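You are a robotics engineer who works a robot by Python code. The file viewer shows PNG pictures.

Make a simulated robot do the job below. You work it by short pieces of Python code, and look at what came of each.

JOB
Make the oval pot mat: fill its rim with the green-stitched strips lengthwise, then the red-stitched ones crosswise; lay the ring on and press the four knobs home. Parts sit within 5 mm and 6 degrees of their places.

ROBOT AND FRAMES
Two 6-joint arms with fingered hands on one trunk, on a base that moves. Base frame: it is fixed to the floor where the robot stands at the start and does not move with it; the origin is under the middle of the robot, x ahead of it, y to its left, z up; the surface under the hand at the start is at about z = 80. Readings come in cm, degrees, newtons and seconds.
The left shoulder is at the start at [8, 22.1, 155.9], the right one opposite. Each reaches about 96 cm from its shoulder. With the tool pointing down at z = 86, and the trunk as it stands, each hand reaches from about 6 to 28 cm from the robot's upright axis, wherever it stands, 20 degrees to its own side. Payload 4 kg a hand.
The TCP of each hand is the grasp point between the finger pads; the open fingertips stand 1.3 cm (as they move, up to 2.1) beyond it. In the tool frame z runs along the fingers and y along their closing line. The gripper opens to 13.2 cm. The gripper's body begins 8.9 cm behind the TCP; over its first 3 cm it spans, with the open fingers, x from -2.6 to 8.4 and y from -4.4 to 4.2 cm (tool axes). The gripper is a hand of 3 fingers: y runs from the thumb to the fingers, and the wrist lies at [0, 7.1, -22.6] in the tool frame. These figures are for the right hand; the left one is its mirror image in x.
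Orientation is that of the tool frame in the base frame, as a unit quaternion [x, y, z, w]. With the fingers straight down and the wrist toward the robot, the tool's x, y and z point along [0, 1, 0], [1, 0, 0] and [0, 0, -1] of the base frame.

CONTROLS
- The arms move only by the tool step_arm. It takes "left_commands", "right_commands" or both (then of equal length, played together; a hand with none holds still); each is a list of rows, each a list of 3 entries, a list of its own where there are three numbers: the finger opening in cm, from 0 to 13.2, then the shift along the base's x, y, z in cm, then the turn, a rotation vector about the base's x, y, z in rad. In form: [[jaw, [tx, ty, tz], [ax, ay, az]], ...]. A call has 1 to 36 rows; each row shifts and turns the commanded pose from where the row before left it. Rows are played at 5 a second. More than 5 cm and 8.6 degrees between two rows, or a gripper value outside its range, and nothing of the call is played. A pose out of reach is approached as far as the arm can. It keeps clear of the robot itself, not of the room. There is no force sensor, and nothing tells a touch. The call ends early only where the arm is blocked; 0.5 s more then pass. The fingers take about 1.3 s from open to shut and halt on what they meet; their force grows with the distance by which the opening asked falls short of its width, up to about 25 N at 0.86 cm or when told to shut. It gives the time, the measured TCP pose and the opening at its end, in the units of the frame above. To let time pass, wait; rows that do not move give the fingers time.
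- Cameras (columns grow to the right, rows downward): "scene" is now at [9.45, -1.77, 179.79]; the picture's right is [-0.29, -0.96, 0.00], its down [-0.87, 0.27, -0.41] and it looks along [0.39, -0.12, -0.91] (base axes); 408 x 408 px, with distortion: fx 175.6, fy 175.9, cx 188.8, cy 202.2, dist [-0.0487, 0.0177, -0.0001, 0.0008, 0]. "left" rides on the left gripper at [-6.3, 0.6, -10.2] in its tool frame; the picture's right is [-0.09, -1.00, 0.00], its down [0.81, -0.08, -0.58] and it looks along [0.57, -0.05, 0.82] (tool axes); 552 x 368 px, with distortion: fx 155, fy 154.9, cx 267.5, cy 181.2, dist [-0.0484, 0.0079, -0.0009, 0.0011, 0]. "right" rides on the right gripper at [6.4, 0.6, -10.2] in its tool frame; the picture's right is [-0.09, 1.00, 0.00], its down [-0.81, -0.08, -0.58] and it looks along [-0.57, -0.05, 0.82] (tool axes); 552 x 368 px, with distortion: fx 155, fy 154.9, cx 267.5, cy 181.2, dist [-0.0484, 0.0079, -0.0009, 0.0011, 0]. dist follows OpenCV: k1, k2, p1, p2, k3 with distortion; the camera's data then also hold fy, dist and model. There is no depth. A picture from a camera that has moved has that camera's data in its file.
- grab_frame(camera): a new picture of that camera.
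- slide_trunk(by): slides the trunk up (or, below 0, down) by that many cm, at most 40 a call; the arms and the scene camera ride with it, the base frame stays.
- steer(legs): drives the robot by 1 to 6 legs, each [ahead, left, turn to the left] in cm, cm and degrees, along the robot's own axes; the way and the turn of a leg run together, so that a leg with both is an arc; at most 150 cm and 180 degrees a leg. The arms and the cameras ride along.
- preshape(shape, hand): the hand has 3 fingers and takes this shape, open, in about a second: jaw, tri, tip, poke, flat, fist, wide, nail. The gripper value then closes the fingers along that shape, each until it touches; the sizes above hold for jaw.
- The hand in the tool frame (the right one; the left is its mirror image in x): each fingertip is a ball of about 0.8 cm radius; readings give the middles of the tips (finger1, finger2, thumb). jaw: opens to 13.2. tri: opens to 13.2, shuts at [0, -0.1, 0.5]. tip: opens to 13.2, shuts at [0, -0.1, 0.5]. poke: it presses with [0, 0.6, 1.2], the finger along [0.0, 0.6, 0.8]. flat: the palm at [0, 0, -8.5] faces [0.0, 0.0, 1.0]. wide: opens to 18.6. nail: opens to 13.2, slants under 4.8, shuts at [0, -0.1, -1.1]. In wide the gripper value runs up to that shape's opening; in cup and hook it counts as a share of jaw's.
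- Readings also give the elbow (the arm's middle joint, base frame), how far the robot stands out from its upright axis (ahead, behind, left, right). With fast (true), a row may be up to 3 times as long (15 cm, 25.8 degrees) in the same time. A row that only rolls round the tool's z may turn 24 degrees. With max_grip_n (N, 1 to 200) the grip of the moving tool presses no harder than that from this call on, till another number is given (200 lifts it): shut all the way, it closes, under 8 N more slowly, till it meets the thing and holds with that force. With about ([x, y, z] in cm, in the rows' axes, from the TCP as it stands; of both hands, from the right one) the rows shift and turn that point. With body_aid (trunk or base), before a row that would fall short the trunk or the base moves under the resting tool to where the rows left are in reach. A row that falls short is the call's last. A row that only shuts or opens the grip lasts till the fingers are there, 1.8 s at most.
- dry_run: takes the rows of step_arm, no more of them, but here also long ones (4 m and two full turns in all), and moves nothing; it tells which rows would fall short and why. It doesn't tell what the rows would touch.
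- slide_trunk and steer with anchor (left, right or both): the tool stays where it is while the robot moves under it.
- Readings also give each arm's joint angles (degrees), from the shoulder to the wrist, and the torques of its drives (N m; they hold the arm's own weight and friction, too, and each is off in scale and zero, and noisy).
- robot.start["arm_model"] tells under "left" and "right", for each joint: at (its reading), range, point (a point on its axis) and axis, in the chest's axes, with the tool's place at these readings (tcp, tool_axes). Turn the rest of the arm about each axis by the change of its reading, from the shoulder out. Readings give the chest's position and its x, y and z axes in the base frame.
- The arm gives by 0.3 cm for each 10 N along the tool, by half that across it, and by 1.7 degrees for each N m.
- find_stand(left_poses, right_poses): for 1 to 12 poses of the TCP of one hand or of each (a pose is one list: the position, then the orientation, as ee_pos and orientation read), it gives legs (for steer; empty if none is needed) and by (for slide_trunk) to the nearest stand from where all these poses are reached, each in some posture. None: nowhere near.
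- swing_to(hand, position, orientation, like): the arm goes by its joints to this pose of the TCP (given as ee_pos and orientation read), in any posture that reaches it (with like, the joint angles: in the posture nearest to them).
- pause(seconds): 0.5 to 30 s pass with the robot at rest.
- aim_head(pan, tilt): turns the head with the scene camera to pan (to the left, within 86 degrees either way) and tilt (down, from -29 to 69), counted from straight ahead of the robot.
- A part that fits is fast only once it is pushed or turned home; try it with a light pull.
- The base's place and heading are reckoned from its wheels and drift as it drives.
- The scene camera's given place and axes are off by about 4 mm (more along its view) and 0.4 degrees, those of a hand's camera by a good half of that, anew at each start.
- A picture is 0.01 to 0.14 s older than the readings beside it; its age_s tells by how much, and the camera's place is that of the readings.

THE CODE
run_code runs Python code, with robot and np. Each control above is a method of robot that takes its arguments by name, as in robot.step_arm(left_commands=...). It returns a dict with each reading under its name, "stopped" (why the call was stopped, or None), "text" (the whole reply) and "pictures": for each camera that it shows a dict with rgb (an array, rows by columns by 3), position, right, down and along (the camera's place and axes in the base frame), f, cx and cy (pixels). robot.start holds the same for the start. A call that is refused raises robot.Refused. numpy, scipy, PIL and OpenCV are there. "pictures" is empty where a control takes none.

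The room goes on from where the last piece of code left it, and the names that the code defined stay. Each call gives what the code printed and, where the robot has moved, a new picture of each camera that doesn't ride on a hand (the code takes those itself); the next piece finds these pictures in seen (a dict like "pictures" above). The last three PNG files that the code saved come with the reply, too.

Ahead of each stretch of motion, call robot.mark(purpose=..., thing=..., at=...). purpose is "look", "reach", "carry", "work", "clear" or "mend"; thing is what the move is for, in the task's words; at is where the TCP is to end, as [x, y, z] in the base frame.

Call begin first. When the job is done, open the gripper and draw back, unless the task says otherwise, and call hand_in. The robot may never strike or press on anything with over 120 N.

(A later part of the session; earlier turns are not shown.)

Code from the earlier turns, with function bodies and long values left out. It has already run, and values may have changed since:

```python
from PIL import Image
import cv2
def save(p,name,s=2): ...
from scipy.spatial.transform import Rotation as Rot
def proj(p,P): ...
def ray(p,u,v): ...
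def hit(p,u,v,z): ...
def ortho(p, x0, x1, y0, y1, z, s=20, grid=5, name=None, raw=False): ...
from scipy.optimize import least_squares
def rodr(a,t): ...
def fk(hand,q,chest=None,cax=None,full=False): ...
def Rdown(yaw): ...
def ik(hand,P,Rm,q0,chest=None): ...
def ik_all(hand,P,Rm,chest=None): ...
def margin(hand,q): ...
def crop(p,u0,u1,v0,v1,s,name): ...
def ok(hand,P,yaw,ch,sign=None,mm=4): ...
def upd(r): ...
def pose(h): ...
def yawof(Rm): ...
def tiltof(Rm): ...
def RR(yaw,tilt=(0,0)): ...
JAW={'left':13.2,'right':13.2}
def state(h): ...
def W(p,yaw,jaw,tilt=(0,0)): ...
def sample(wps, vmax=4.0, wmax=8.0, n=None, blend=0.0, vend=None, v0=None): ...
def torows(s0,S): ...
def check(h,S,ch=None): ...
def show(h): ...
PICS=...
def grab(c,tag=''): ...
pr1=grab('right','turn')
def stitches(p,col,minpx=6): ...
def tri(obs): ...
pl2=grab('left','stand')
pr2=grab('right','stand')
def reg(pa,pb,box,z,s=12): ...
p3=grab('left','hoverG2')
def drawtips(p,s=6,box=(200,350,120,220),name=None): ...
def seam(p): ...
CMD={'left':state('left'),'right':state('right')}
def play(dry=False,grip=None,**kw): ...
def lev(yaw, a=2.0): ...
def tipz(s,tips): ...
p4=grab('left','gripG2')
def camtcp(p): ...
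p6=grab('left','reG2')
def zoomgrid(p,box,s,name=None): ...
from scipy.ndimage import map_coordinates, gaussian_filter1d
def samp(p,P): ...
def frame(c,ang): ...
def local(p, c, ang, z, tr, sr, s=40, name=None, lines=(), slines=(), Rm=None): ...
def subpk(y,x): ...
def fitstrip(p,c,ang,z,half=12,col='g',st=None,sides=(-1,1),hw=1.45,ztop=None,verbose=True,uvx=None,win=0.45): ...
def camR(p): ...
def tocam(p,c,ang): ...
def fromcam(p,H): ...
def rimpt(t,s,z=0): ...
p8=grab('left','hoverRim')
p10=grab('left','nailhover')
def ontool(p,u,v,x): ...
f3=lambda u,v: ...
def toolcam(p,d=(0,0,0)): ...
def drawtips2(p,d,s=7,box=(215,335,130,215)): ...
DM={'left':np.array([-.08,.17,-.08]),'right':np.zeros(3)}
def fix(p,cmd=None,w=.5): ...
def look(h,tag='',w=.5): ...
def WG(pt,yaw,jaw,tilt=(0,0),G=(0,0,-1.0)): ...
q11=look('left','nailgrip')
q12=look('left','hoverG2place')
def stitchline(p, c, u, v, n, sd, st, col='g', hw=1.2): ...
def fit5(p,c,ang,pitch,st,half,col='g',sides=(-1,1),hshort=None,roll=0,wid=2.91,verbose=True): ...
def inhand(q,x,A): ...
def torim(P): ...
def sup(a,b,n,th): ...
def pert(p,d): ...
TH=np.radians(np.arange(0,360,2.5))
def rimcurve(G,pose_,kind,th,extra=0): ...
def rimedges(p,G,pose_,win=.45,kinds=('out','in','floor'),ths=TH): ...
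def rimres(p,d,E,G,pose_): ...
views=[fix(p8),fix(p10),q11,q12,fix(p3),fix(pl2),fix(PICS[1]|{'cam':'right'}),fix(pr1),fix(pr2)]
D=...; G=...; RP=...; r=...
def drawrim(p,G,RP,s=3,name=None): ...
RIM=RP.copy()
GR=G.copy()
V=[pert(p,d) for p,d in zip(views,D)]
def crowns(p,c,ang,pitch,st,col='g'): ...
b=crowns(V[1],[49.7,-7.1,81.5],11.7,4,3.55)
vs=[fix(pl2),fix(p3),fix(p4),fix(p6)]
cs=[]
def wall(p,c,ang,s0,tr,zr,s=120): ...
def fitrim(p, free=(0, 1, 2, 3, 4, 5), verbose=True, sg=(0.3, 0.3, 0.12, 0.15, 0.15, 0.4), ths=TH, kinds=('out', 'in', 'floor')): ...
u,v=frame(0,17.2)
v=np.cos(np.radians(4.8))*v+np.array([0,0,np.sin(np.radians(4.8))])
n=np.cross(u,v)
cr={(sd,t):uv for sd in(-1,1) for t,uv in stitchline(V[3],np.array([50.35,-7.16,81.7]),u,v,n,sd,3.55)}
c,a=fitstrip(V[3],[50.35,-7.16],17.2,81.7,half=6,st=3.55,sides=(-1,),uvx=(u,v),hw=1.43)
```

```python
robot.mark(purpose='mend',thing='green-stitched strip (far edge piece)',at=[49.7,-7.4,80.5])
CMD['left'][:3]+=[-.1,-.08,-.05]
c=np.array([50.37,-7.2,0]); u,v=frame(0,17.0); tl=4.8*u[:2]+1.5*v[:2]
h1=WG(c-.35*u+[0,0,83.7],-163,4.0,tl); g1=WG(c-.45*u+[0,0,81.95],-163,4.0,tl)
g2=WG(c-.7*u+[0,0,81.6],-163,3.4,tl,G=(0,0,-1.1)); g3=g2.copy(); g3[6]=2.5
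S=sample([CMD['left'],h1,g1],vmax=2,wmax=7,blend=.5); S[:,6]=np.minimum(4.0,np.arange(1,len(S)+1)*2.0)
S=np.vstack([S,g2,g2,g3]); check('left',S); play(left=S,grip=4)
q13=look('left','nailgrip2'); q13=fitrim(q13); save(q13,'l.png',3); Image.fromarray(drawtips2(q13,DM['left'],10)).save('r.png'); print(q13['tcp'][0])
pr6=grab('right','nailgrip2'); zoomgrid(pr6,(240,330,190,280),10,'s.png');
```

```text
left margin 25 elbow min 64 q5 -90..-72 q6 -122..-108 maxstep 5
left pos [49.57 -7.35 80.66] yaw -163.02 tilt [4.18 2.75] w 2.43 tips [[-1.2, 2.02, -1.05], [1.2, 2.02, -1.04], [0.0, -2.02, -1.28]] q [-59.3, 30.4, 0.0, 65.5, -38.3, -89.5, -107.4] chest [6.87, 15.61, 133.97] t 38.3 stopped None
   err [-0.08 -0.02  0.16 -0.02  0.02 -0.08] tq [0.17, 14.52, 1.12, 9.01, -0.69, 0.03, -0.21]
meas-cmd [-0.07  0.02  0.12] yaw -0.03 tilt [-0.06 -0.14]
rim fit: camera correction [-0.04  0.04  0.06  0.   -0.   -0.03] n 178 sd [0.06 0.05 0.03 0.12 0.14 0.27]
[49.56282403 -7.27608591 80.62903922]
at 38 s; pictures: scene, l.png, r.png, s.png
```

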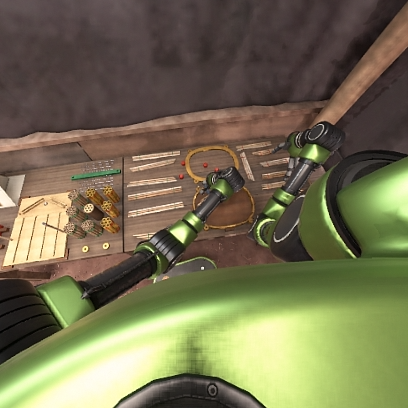

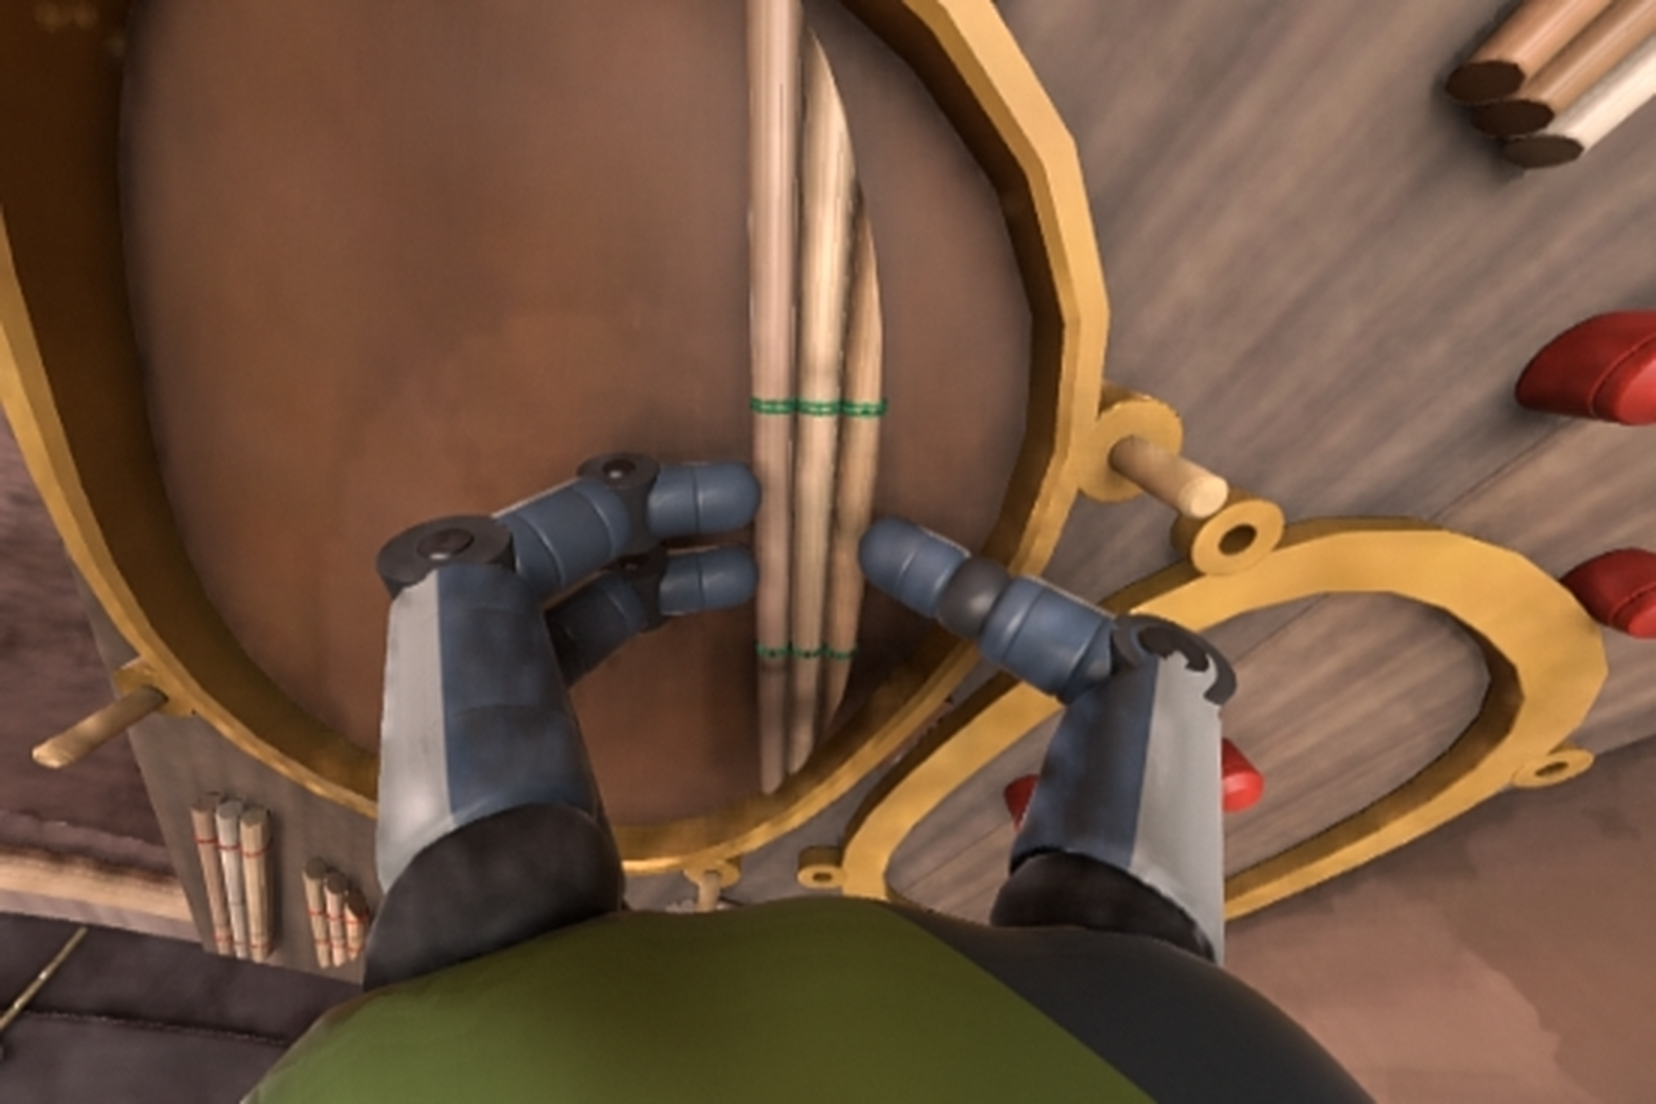

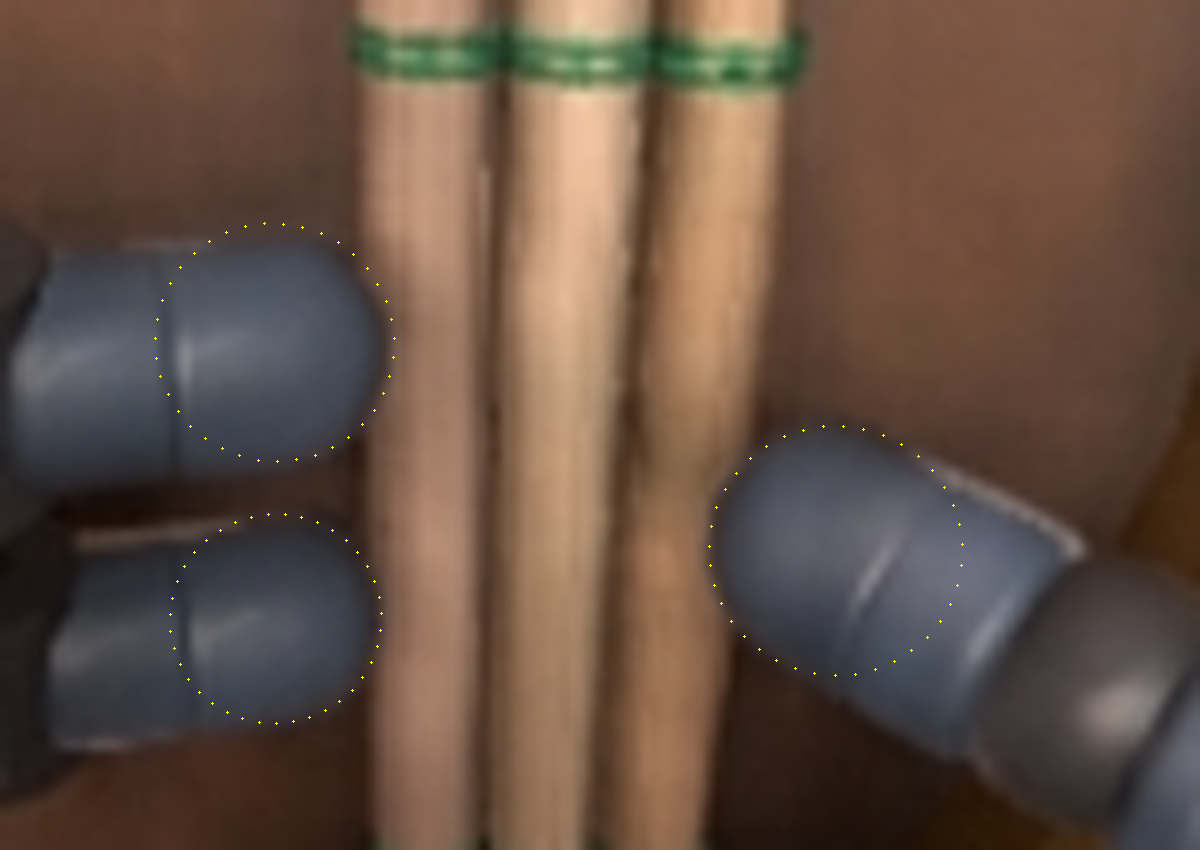

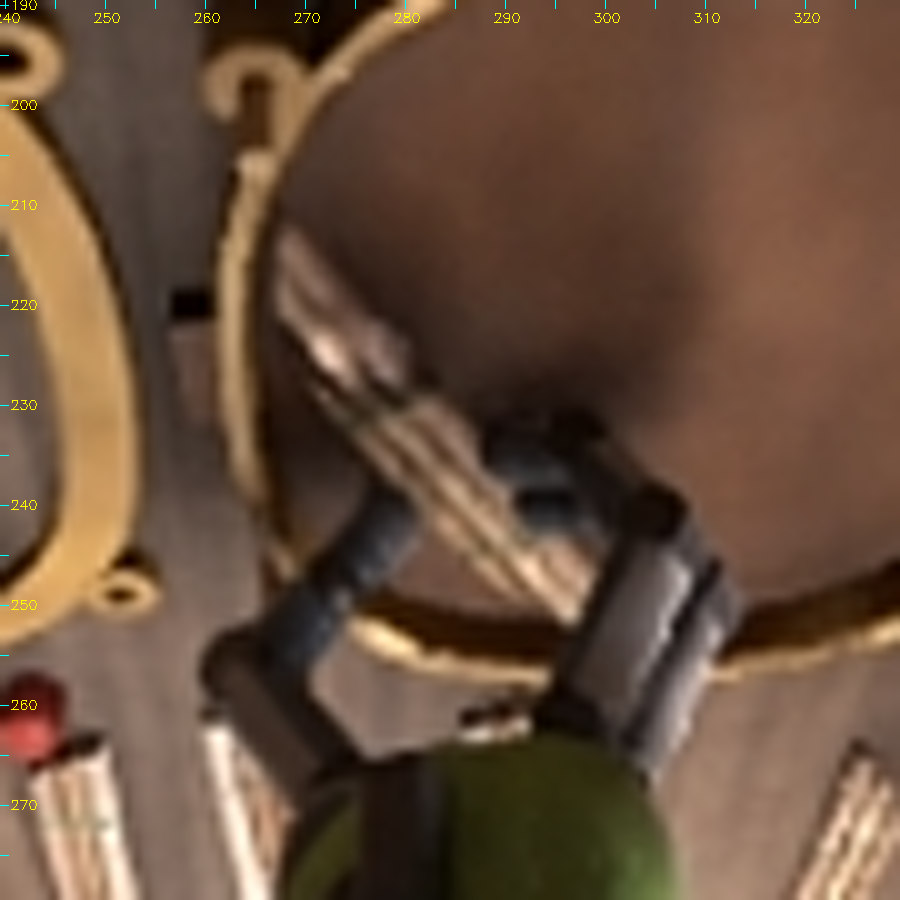

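```python
c,a=fitstrip(q13,[49.7,-7.3],19.5,80.92,half=9,st=3.54,sides=(-1,)); c,a=fitstrip(q13,c,a,80.92,half=9,st=3.54,sides=(-1,)); fitstrip(q13,c,a,80.92,half=3.4,st=3.54); print(torim(c))
u,v=frame(0,a)
g0=WG(np.r_[c[:2]-.2*u[:2],81.75],a-180,3.9,G=(0,0,-1.0)); g1=WG(np.r_[c[:2]-.2*u[:2],81.2],a-180,3.9,G=(0,0,-1.0)); gm=(g0+g1)/2
S=np.array([g0,g0,gm,g1]); play(left=S)
q14=fitrim(look('left','naildown')); print(q14['tcp'][0],[ (q14['tcp'][0]+q14['tcp'][1]@np.array(t)).round(2) for t in q14['tips']]); save(q14,'l.png',2)
```

```text
c [49.76 -7.73 80.92] ang 20.23 w 0.00 n 15 mad 0.018 stitch [-3.98  3.13] dt -0.09 ds -0.42
c [49.76 -7.73 80.92] ang 20.29 w 0.00 n 14 mad 0.017 stitch [-3.55  3.55] dt -0.00 ds -0.00
c [49.76 -7.73 80.92] ang 20.28 w 2.88 n 7 mad 0.008 stitch [-3.55  3.55] dt -0.00 ds 0.00
[5.73 4.67]
left pos [49.46 -7.81 80.23] yaw -159.80 tilt [0.23 0.12] w 3.86 tips [[-1.21, 2.81, -1.08], [1.19, 2.72, -1.14], [0.05, -2.83, -1.25]] q [-59.9, 28.5, 0.0, 68.0, -39.4, -88.7, -101.9] chest [6.89, 15.61, 133.97] t 39.5 stopped None
   err [-0.12 -0.01  0.03 -0.09  0.23  0.12] tq [-0.14, 14.64, 0.35, 9.52, -0.67, 0.26, -0.05]
meas-cmd [-0.12  0.01  0.08] yaw -0.08 tilt [0.17 0.06]
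rim fit: camera correction [ 0.03  0.02  0.06  0.03 -0.01 -0.08] n 134 sd [0.07 0.05 0.04 0.13 0.14 0.29]
[49.54035593 -7.77021196 80.3024348 ] [array([46.49, -7.6 , 81.39]), array([47.4 , -9.83, 81.44]), array([52.22, -6.85, 81.55])]
at 40 s; pictures: scene, l.png
```

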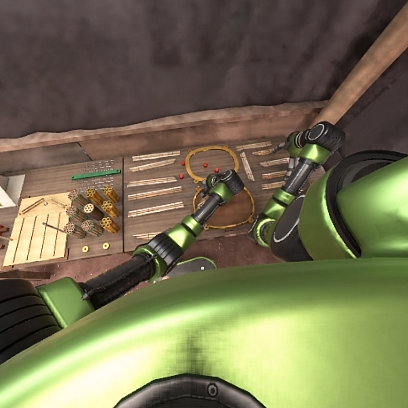

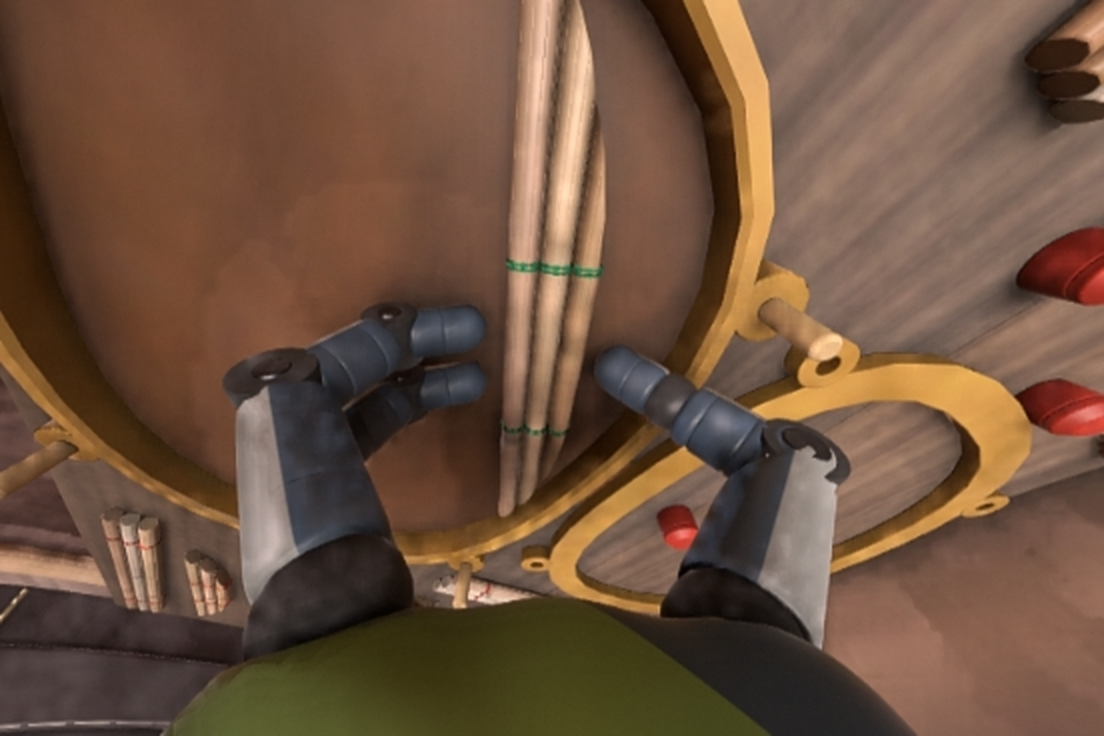

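```python
g=CMD['left'].copy(); g[2]-=.3
play(left=np.array([g]))
q15=fitrim(look('left','naildown2')); print(q15['tcp'][0],[ (q15['tcp'][0]+q15['tcp'][1]@np.array(t)).round(2) for t in q15['tips']])
```

```text
left pos [49.61 -7.83 80.09] yaw -159.80 tilt [ 0.12 -0.23] w 3.88 tips [[-1.21, 2.81, -1.08], [1.19, 2.72, -1.14], [-0.06, -2.85, -1.24]] q [-59.8, 28.6, 0.0, 67.6, -39.6, -88.4, -101.6] chest [6.97, 15.61, 134.01] t 40.3 stopped None
   err [ 0.03 -0.03  0.19 -0.09  0.12 -0.23] tq [-0.62, 12.25, 0.48, 7.58, -0.32, 0.22, -0.1]
meas-cmd [-0.02  0.    0.29] yaw -0.07 tilt [ 0.18 -0.22]
rim fit: camera correction [ 0.07  0.05  0.17 -0.01  0.01 -0.11] n 125 sd [0.07 0.05 0.04 0.13 0.14 0.3 ]
[49.62639267 -7.75332329 80.2121385 ] [array([46.57, -7.59, 81.28]), array([47.48, -9.81, 81.34]), array([52.28, -6.72, 81.47])]
at 40 s; pictures: scene
```

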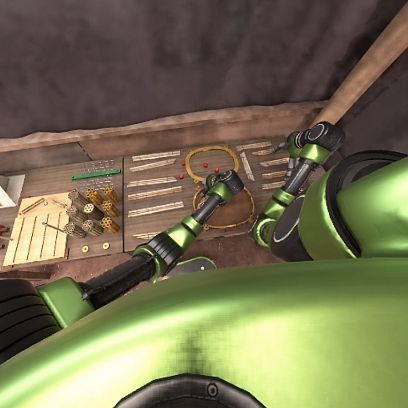

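```python
c_=CMD['left'].copy(); c_[6]=0
play(left=np.array([c_]),grip=5)
q16=fitrim(look('left','nailshut')); print(q16['tcp'][0],[ (q16['tcp'][0]+q16['tcp'][1]@np.array(t)).round(2) for t in q16['tips']])
Image.fromarray(np.hstack([crop(q,220,330,0,280,4,None) for q in (q15,q16)])).save('r.png')
```

```text
left pos [49.69 -7.75 80.25] yaw -159.80 tilt [ 0.31 -0.36] w 2.6 tips [[-1.19, 2.04, -1.09], [1.14, 1.97, -1.15], [-0.01, -2.36, -1.21]] q [-59.8, 28.6, 0.0, 67.7, -39.7, -88.4, -101.7] chest [7.0, 15.6, 134.0] t 41.2 stopped None
   err [ 0.11  0.05  0.35 -0.09  0.31 -0.36] tq [-1.19, 11.33, 1.46, 7.07, 0.01, -0.07, -0.12]
meas-cmd [0.05 0.04 0.39] yaw -0.08 tilt [ 0.27 -0.34]
rim fit: camera correction [ 0.1   0.01  0.17 -0.04  0.01 -0.06] n 130 sd [0.07 0.05 0.04 0.13 0.14 0.29]
[49.68979477 -7.77356782 80.26926604] [array([47.36, -7.36, 81.35]), array([48.23, -9.53, 81.4 ]), array([51.89, -6.96, 81.5 ])]
at 41 s; pictures: scene, r.png
```

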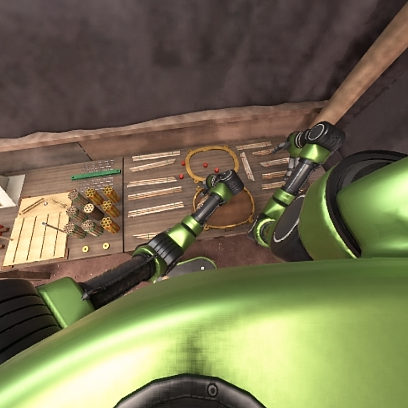

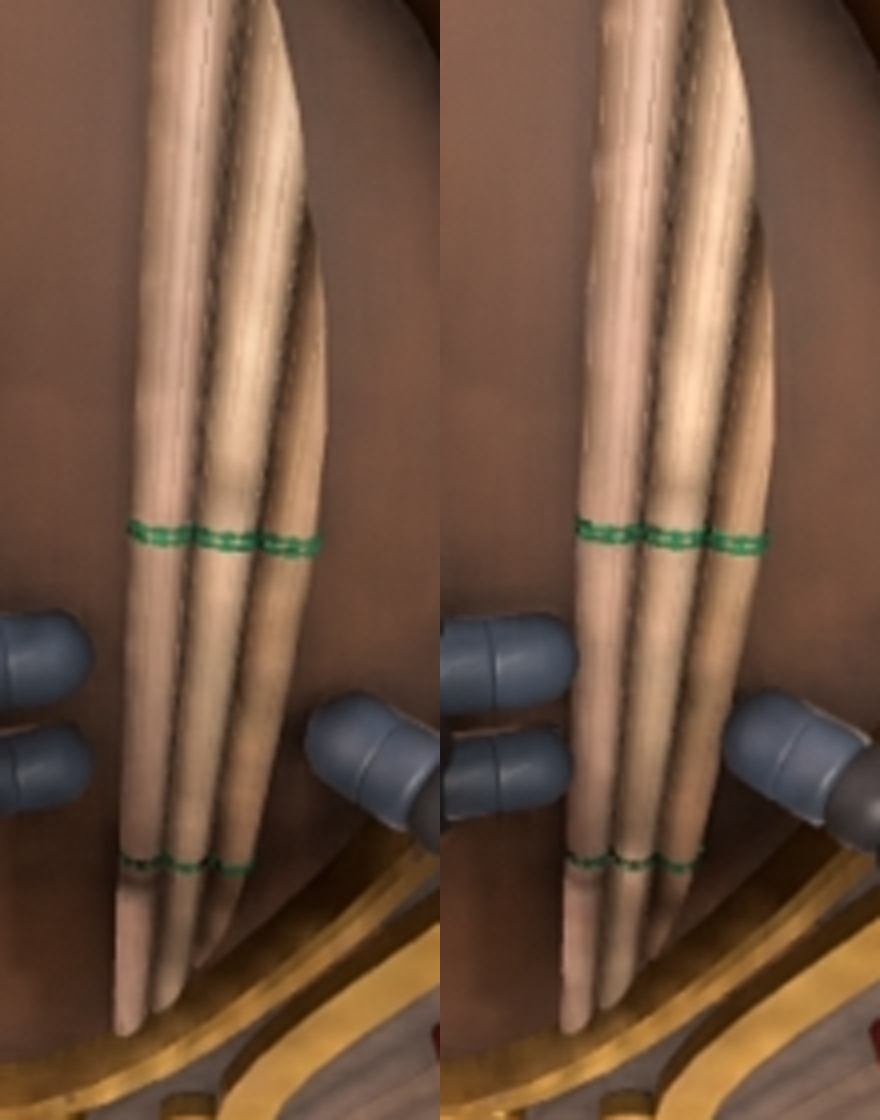

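```python
robot.mark(purpose='carry',thing='green-stitched strip (far edge piece)',at=list(rimpt(7,0,81.6)))
a0=CMD['left'].copy(); a1=a0.copy(); a1[2]+=.8; a2=a1.copy(); a2[2]+=.8
hv=WG(rimpt(6.6,0,82.7),RIM[2]-180,0,G=(0,0,-1.15))
S=np.vstack([a1,a2,sample([a2,hv],vmax=2,wmax=8)]); check('left',S); play(left=S)
q17=fitrim(look('left','hoverG2place')); save(q17,'l.png',2)
Image.fromarray(np.hstack([crop(q,220,330,0,280,4,None) for q in (q16,q17)])).save('r.png')
```

```text
left margin 26 elbow min 66 q5 -89..-72 q6 -125..-102 maxstep 5
left pos [ 49.76 -12.43  81.48] yaw -188.28 tilt [-0.06  0.25] w 0.0 tips [[-1.22, 0.41, -1.13], [1.14, 0.35, -1.18], [-0.03, -0.63, -1.24]] q [-60.3, 30.5, 0.0, 67.0, -31.9, -73.0, -125.2] chest [7.0, 15.62, 133.94] t 43.5 stopped None
   err [-0.2   0.05 -0.07 -0.03 -0.06  0.25] tq [0.07, 15.24, 0.22, 10.14, -0.51, 0.42, -0.11]
meas-cmd [-0.08  0.02  0.  ] yaw -0.02 tilt [-0.05  0.2 ]
rim fit: camera correction [ 0.    0.05  0.03  0.05 -0.01  0.08] n 162 sd [0.05 0.11 0.03 0.13 0.14 0.28]
at 44 s; pictures: scene, l.png, r.png
```

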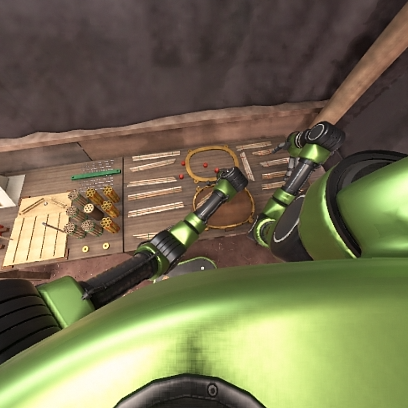

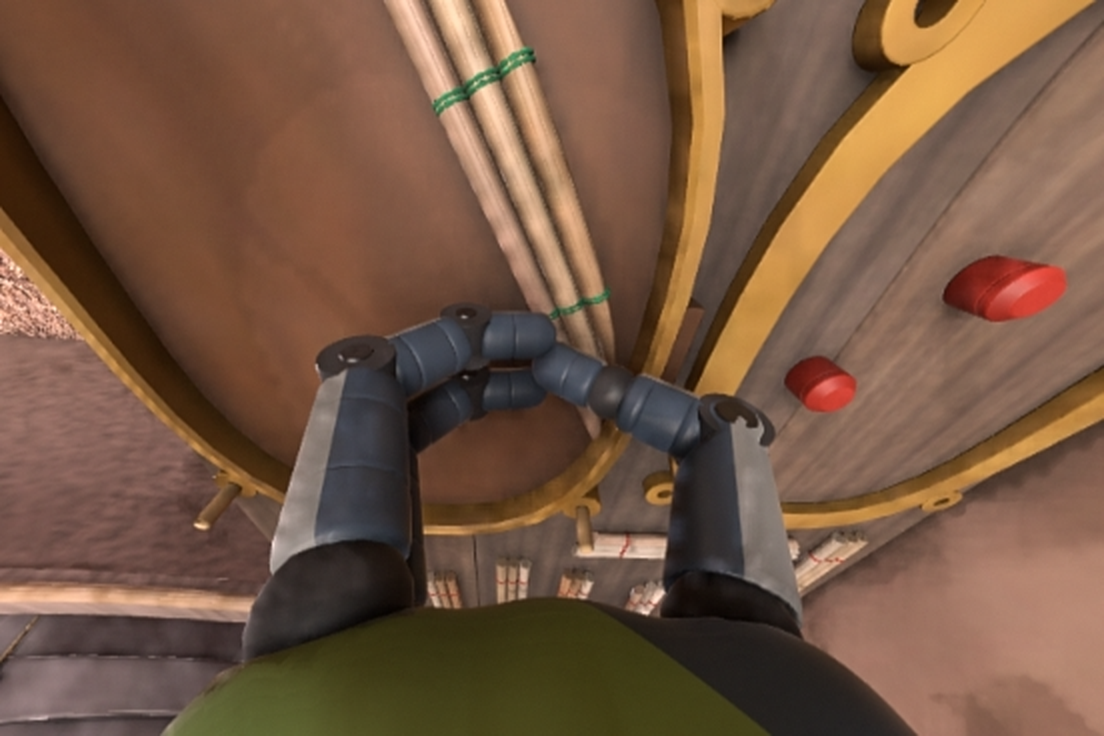

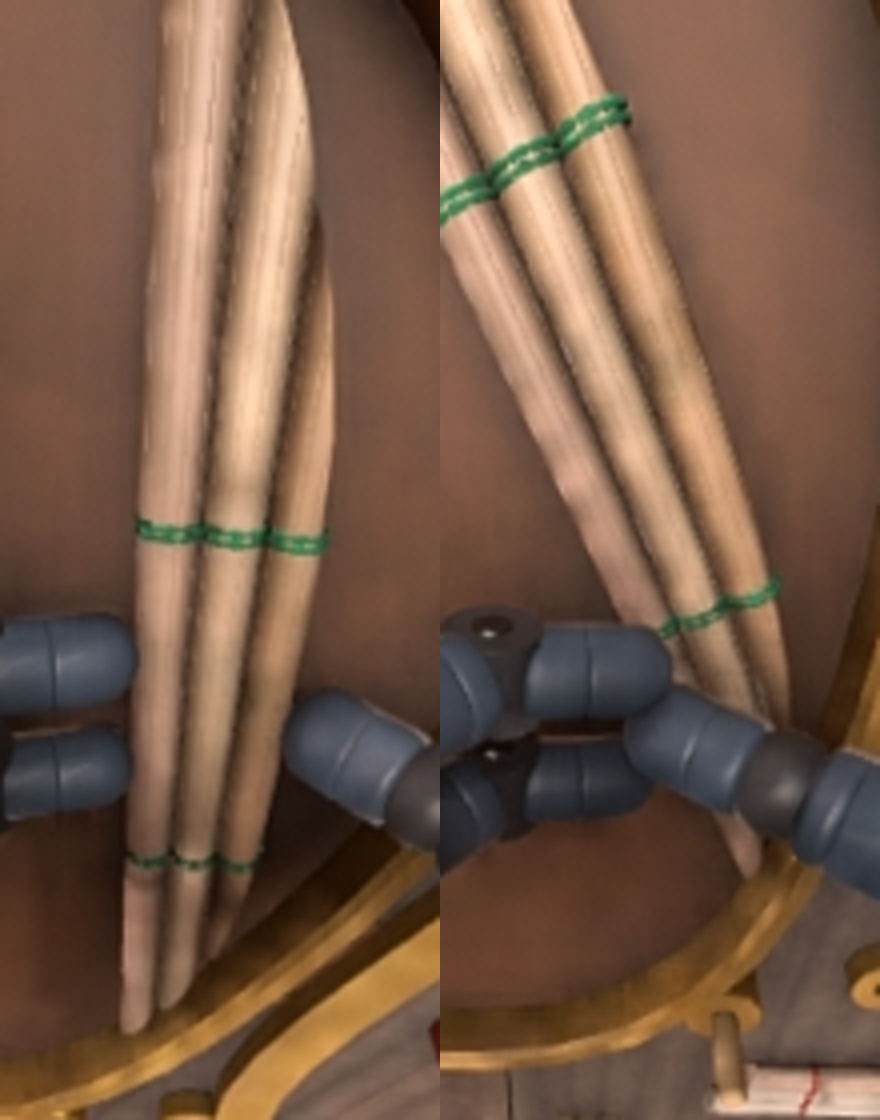

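```python
c,a=fitstrip(q17,[49.8,-7.8],19.5,80.92,half=5,st=3.55,sides=(-1,)); c,a=fitstrip(q17,c,a,80.92,half=5,st=3.55,sides=(-1,)); print(torim(c))
u,v=frame(0,a)
robot.mark(purpose='mend',thing='green-stitched strip (far edge piece)',at=[c[0],c[1],81.8])
hv=W(np.r_[c[:2]-.3*u[:2],86.5],a-181,0)
S=sample([CMD['left'],hv],vmax=3,wmax=8); check('left',S); play(left=S)
r=upd(robot.preshape(shape='jaw',hand='left')); JAW['left']=13.2; CMD['left'][6]=13.2
h2=hv.copy(); h2[2]=85.2; h2[6]=3.9; g=h2.copy(); g[2]=81.8
S1=sample([CMD['left'],h2],n=4); S1[:,6]=3.9
S=np.vstack([S1,sample([h2,g],n=4)]); play(left=S)
q18=fitrim(look('left','jawdown')); print(q18['tcp'][0],[ (q18['tcp'][0]+q18['tcp'][1]@np.array(t)).round(2) for t in q18['tips']]); save(q18,'l.png',2)
```

```text
c [49.9  -7.68 80.92] ang 19.96 w 0.00 n 7 mad 0.008 stitch [-3.45  3.61] dt 0.13 ds 0.08
c [49.89 -7.68 80.92] ang 20.21 w 0.00 n 7 mad 0.002 stitch [-3.53  3.53] dt -0.00 ds -0.00
[5.85 4.74]
left margin 20 elbow min 68 q5 -95..-75 q6 -123..-109 maxstep 5
left pos [49.65 -7.76 86.44] yaw -160.88 tilt [-0.07 -0.09] w 0.0 tips [[-1.24, 0.3, -1.04], [1.14, 0.35, -1.18], [-0.03, -0.63, -1.24]] q [-59.7, 29.0, 0.0, 77.4, -39.5, -95.3, -108.9] chest [6.99, 15.62, 133.94] t 45.4 stopped None
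   err [ 0.04  0.03 -0.06 -0.08 -0.07 -0.09] tq [-0.32, 14.5, 0.46, 8.62, -0.68, 0.05, -0.21]
left pos [49.79 -7.89 81.86] yaw -161.04 tilt [ 0.09 -0.07] w 3.85 tips [[-1.18, 2.7, 0.51], [1.15, 2.71, 0.52], [0.03, -2.66, 0.37]] q [-59.7, 28.5, 0.0, 70.6, -39.2, -89.9, -104.5] chest [6.99, 15.63, 133.94] t 48.6 stopped None
   err [ 0.18 -0.1   0.06 -0.24  0.09 -0.07] tq [0.0, 14.53, 0.88, 9.83, -0.7, 0.13, -0.22]
meas-cmd [ 0.12 -0.12  0.11] yaw -0.2 tilt [ 0.16 -0.06]
rim fit: camera correction [ 0.03 -0.    0.07  0.01 -0.01  0.03] n 184 sd [0.06 0.05 0.03 0.12 0.14 0.27]
[49.70808359 -7.84617714 81.92211242] [array([46.77, -7.61, 81.41]), array([47.52, -9.82, 81.39]), array([52.23, -7.01, 81.56])]
at 49 s; pictures: scene, l.png
```

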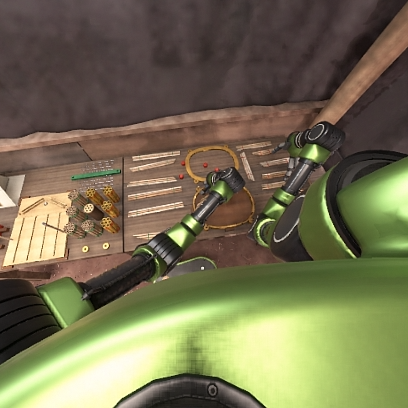

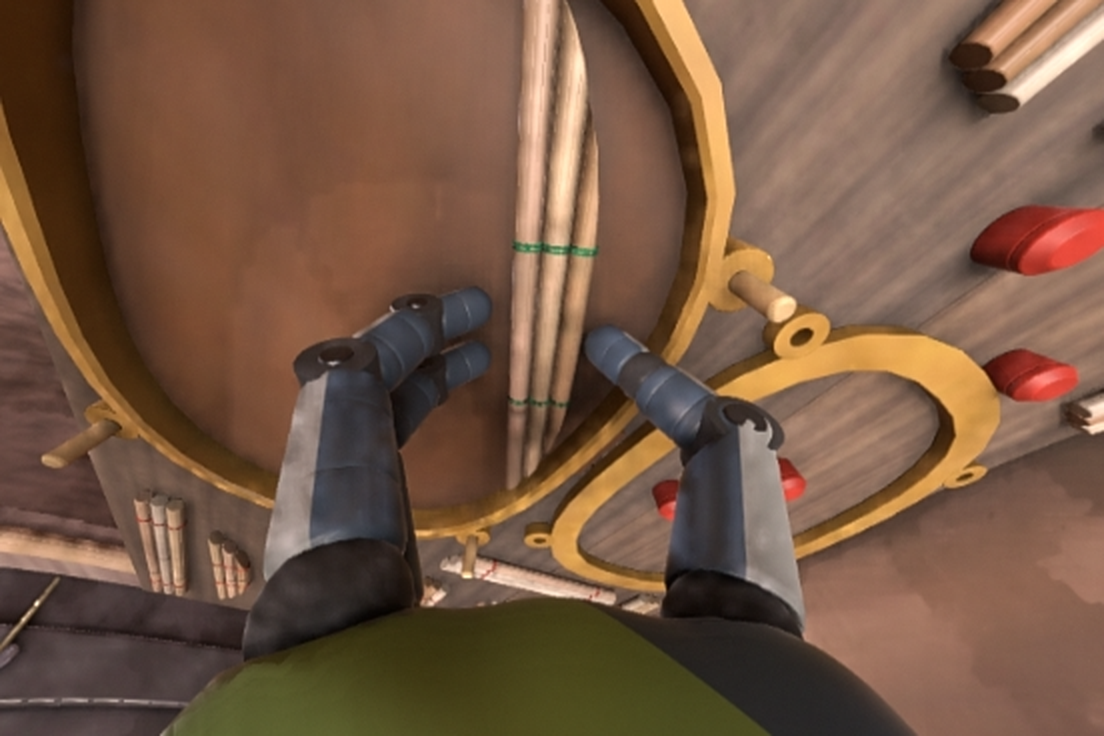

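```python
g=CMD['left'].copy(); g[2]-=.1; g[4:6]=lev(g[3],1.0); c_=g.copy(); c_[6]=2.3
play(left=np.array([g,c_]),grip=1.5)
q19=fitrim(look('left','jawshut')); print(q19['tcp'][0],[ (q19['tcp'][0]+q19['tcp'][1]@np.array(t)).round(2) for t in q19['tips']])
Image.fromarray(np.hstack([crop(q,220,330,0,280,4,None) for q in (q18,q19)])).save('r.png')
```

```text
left pos [49.65 -7.94 81.79] yaw -160.88 tilt [-0.17  0.55] w 2.94 tips [[-1.24, 2.07, 0.48], [1.23, 2.01, 0.48], [-0.07, -2.39, 0.43]] q [-59.4, 28.6, 0.0, 70.6, -38.5, -89.8, -104.7] chest [6.99, 15.65, 133.94] t 49.9 stopped None
   err [ 0.04 -0.15  0.09 -0.08  0.15 -0.4 ] tq [-0.51, 13.32, 0.83, 7.61, -0.26, 0.05, -0.06]
meas-cmd [ 0.02 -0.12  0.08] yaw -0.12 tilt [ 0.09 -0.37]
rim fit: camera correction [ 0.16  0.02  0.15  0.03 -0.    0.  ] n 184 sd [0.06 0.05 0.03 0.12 0.14 0.27]
[49.78337185 -7.82248004 81.88488047] [array([47.42, -7.33, 81.43]), array([48.28, -9.64, 81.43]), array([52.01, -6.98, 81.43])]
at 50 s; pictures: scene, r.png
```

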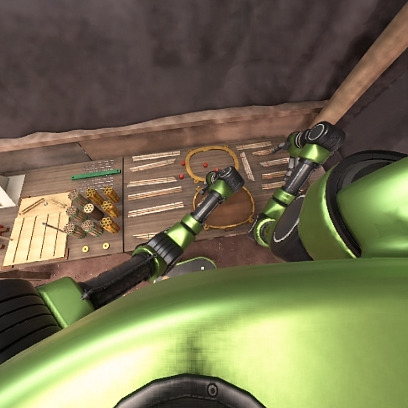

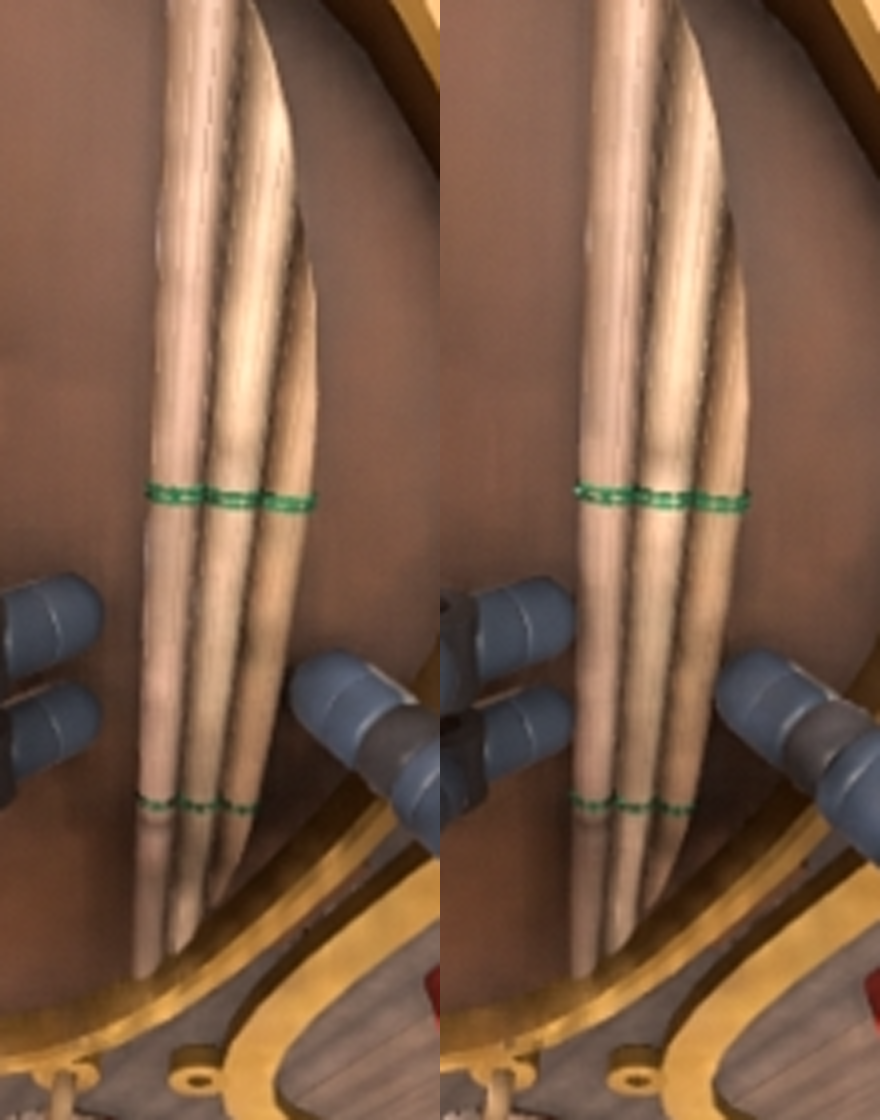

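```python
robot.mark(purpose='carry',thing='green-stitched strip (far edge piece)',at=list(rimpt(7,0,83)))
a0=CMD['left'].copy(); a1=a0.copy(); a1[2]+=.5; a1[3]-=1; a2=a1.copy(); a2[2]+=.8; a2[3]-=3; a2[1]-=.4
play(left=np.array([a1,a2]))
q20=fitrim(look('left','lifted'))
Image.fromarray(np.hstack([crop(q,220,330,0,280,4,None) for q in (q19,q20)])).save('r.png')
def stx(q,col='g'): return [(round(u,1),round(v,1)) for u,v,n in stitches(q,col,15) if 240<u<300 and v<280]
print(stx(q19),stx(q20))
```

```text
left pos [49.63 -8.33 82.97] yaw -164.88 tilt [0.1  1.08] w 2.93 tips [[-1.24, 2.07, 0.48], [1.12, 2.0, 0.42], [-0.07, -2.39, 0.43]] q [-59.4, 28.7, 0.0, 72.5, -37.5, -89.2, -109.2] chest [6.99, 15.62, 133.94] t 50.9 stopped None
   err [ 0.02 -0.14 -0.03 -0.09  0.43  0.13] tq [-0.29, 14.66, 0.66, 10.01, -0.57, 0.3, -0.11]
meas-cmd [ 0.04 -0.07  0.04] yaw -0.11 tilt [0.39 0.1 ]
rim fit: camera correction [ 0.08  0.05  0.02  0.05 -0.03  0.06] n 195 sd [0.06 0.06 0.03 0.12 0.14 0.25]
[(np.float64(275.0), np.float64(124.2)), (np.float64(240.8), np.float64(181.9)), (np.float64(266.6), np.float64(201.0))] [(np.float64(275.7), np.float64(123.6)), (np.float64(241.0), np.float64(181.7)), (np.float64(271.2), np.float64(201.9))]
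at 51 s; pictures: scene, r.png
```

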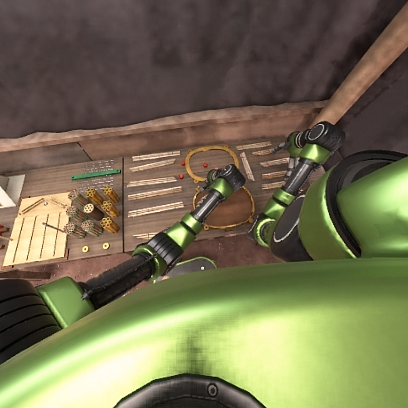

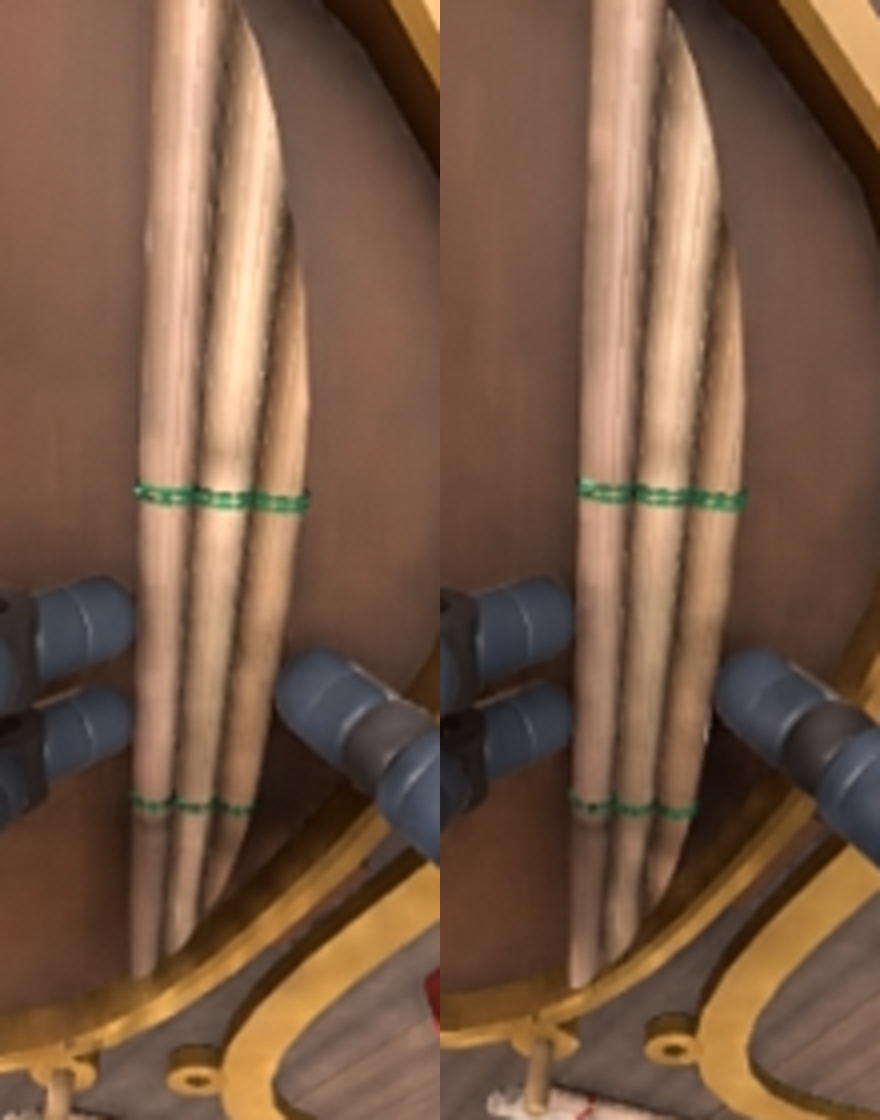

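```python
def intool(q,c,u,v):
    P,Rm=q['tcp']; return Rm.T@(np.array(c)-P),np.array([Rm.T@u,Rm.T@v,Rm.T@np.cross(u,v)]).T
def inworld(q,H):
    P,Rm=q['tcp']; A=Rm@H[1]; return P+Rm@H[0],A[:,0],A[:,1]
def handfor(H,c,ang,roll,jaw,pitch=0):
    # hand state that puts the held part's middle at c, heading ang, its +u edge raised by roll
    A=rodr([0,0,1],np.radians(ang))@rodr([1,0,0],np.radians(pitch))@rodr([0,1,0],-np.radians(roll))
    Rm=A@H[1].T
    # split into tilt * yaw
    z=-Rm[:,2]; axs=np.cross([0,0,1],z); an=np.arctan2(np.linalg.norm(axs),z[2]); tv=axs/(np.linalg.norm(axs)+1e-12)*an
    R0=Rot.from_rotvec(-tv).as_matrix()@Rm
    return W(np.array(c)-Rm@H[0],yawof(R0),jaw,np.degrees(tv[:2]))
def split(Rm):
    z=-Rm[:,2]; axs=np.cross([0,0,1],z); an=np.arctan2(np.linalg.norm(axs),z[2]); tv=axs/(np.linalg.norm(axs)+1e-12)*an
    R0=Rot.from_rotvec(-tv).as_matrix()@Rm; a=np.degrees(np.arctan2(R0[1,1],R0[0,1])); return (a-360 if a>30 else a),np.degrees(tv[:2])
def tiltof(Rm): return split(Rm)[1]
def state(h):
    p,Rm=pose(h); y,t=split(Rm); return np.r_[p,y,t,JAW[h]]
def look(h,tag='',w=.5):
    p=grab(h,tag); PICS[-1]['cmd']=CMD[h].copy(); q=fix(p,CMD[h],w); y,t=split(q['tcp'][1]); print('meas-cmd',(q['meas']-CMD[h][:3]).round(2),'yaw',round(y-CMD[h][3],2),'tilt',(t-CMD[h][4:6]).round(2)); return q
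c,a=fitstrip(q19,[49.85,-7.7],20,80.92,half=9,st=3.55,sides=(-1,)); H=intool(q19,c,*frame(0,a)); print(H)
hv=handfor(H,rimpt(8.5,0,82.7),RIM[2],18,2.3); print(hv)
S=sample([CMD['left'],hv],vmax=2,wmax=7); check('left',S); play(left=S)
q21=fitrim(look('left','hoverG2place')); save(q21,'l.png',2)
Image.fromarray(np.hstack([crop(q,220,330,0,280,4,None) for q in (q20,q21)])).save('r.png'); print(stx(q21))
c,u,v=inworld(q21,H); print(torim(c),c[2],np.degrees(np.arctan2(-v[0],v[1]))-RIM[2],u[2],v[2])
cc,a=fitstrip(q21,c,np.degrees(np.arctan2(-v[0],v[1])),c[2],half=9,st=3.55,sides=(-1,),uvx=(u,v))
```

```text
c [49.88 -7.78 80.92] ang 20.30 w 0.00 n 15 mad 0.007 stitch [-3.64  3.47] dt 0.00 ds -0.09
(array([-0.0059656 , -0.1159948 ,  0.96371057]), array([[-2.10285388e-02, -9.99778864e-01,  1.56629665e-04],
       [-9.99723313e-01,  2.10290216e-02,  1.05392983e-02],
       [-1.05402615e-02,  6.50397173e-05, -9.99944448e-01]]))
[  51.44241229  -12.69723166   83.58492157 -189.45322694   -2.49211303
  -17.21664478    2.3       ]
left margin 29 elbow min 73 q5 -86..-66 q6 -119..-110 maxstep 5
left pos [ 51.45 -12.69  83.56] yaw -189.60 tilt [ -2.19 -17.36] w 2.82 tips [[-1.24, 2.07, 0.48], [1.15, 1.94, 0.47], [0.01, -2.34, 0.4]] q [-64.5, 25.2, 0.0, 73.5, -49.1, -66.9, -118.4] chest [6.98, 15.63, 133.94] t 52.7 stopped None
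   err [ 0.01  0.01 -0.02 -0.15  0.3  -0.15] tq [-0.51, 14.22, 0.6, 9.87, -0.88, 0.4, -0.07]
meas-cmd [-0.08 -0.03  0.01] yaw -0.09 tilt [ 0.3  -0.18]
rim fit: camera correction [ 0.08 -0.05  0.04 -0.01 -0.01  0.06] n 117 sd [0.06 0.11 0.04 0.14 0.14 0.31]
[(np.float64(265.4), np.float64(118.1)), (np.float64(241.3), np.float64(182.0)), (np.float64(266.7), np.float64(188.9))]
[ 8.56 -0.05] 82.74611227102977 0.022358792082155077 0.31139129782661196 0.005948269541935386
c [ 51.67 -12.39  82.66] ang -6.38 w 0.00 n 12 mad 0.014 stitch [ nan 3.93] dt -0.27 ds 0.38
at 53 s; pictures: scene, l.png, r.png
```

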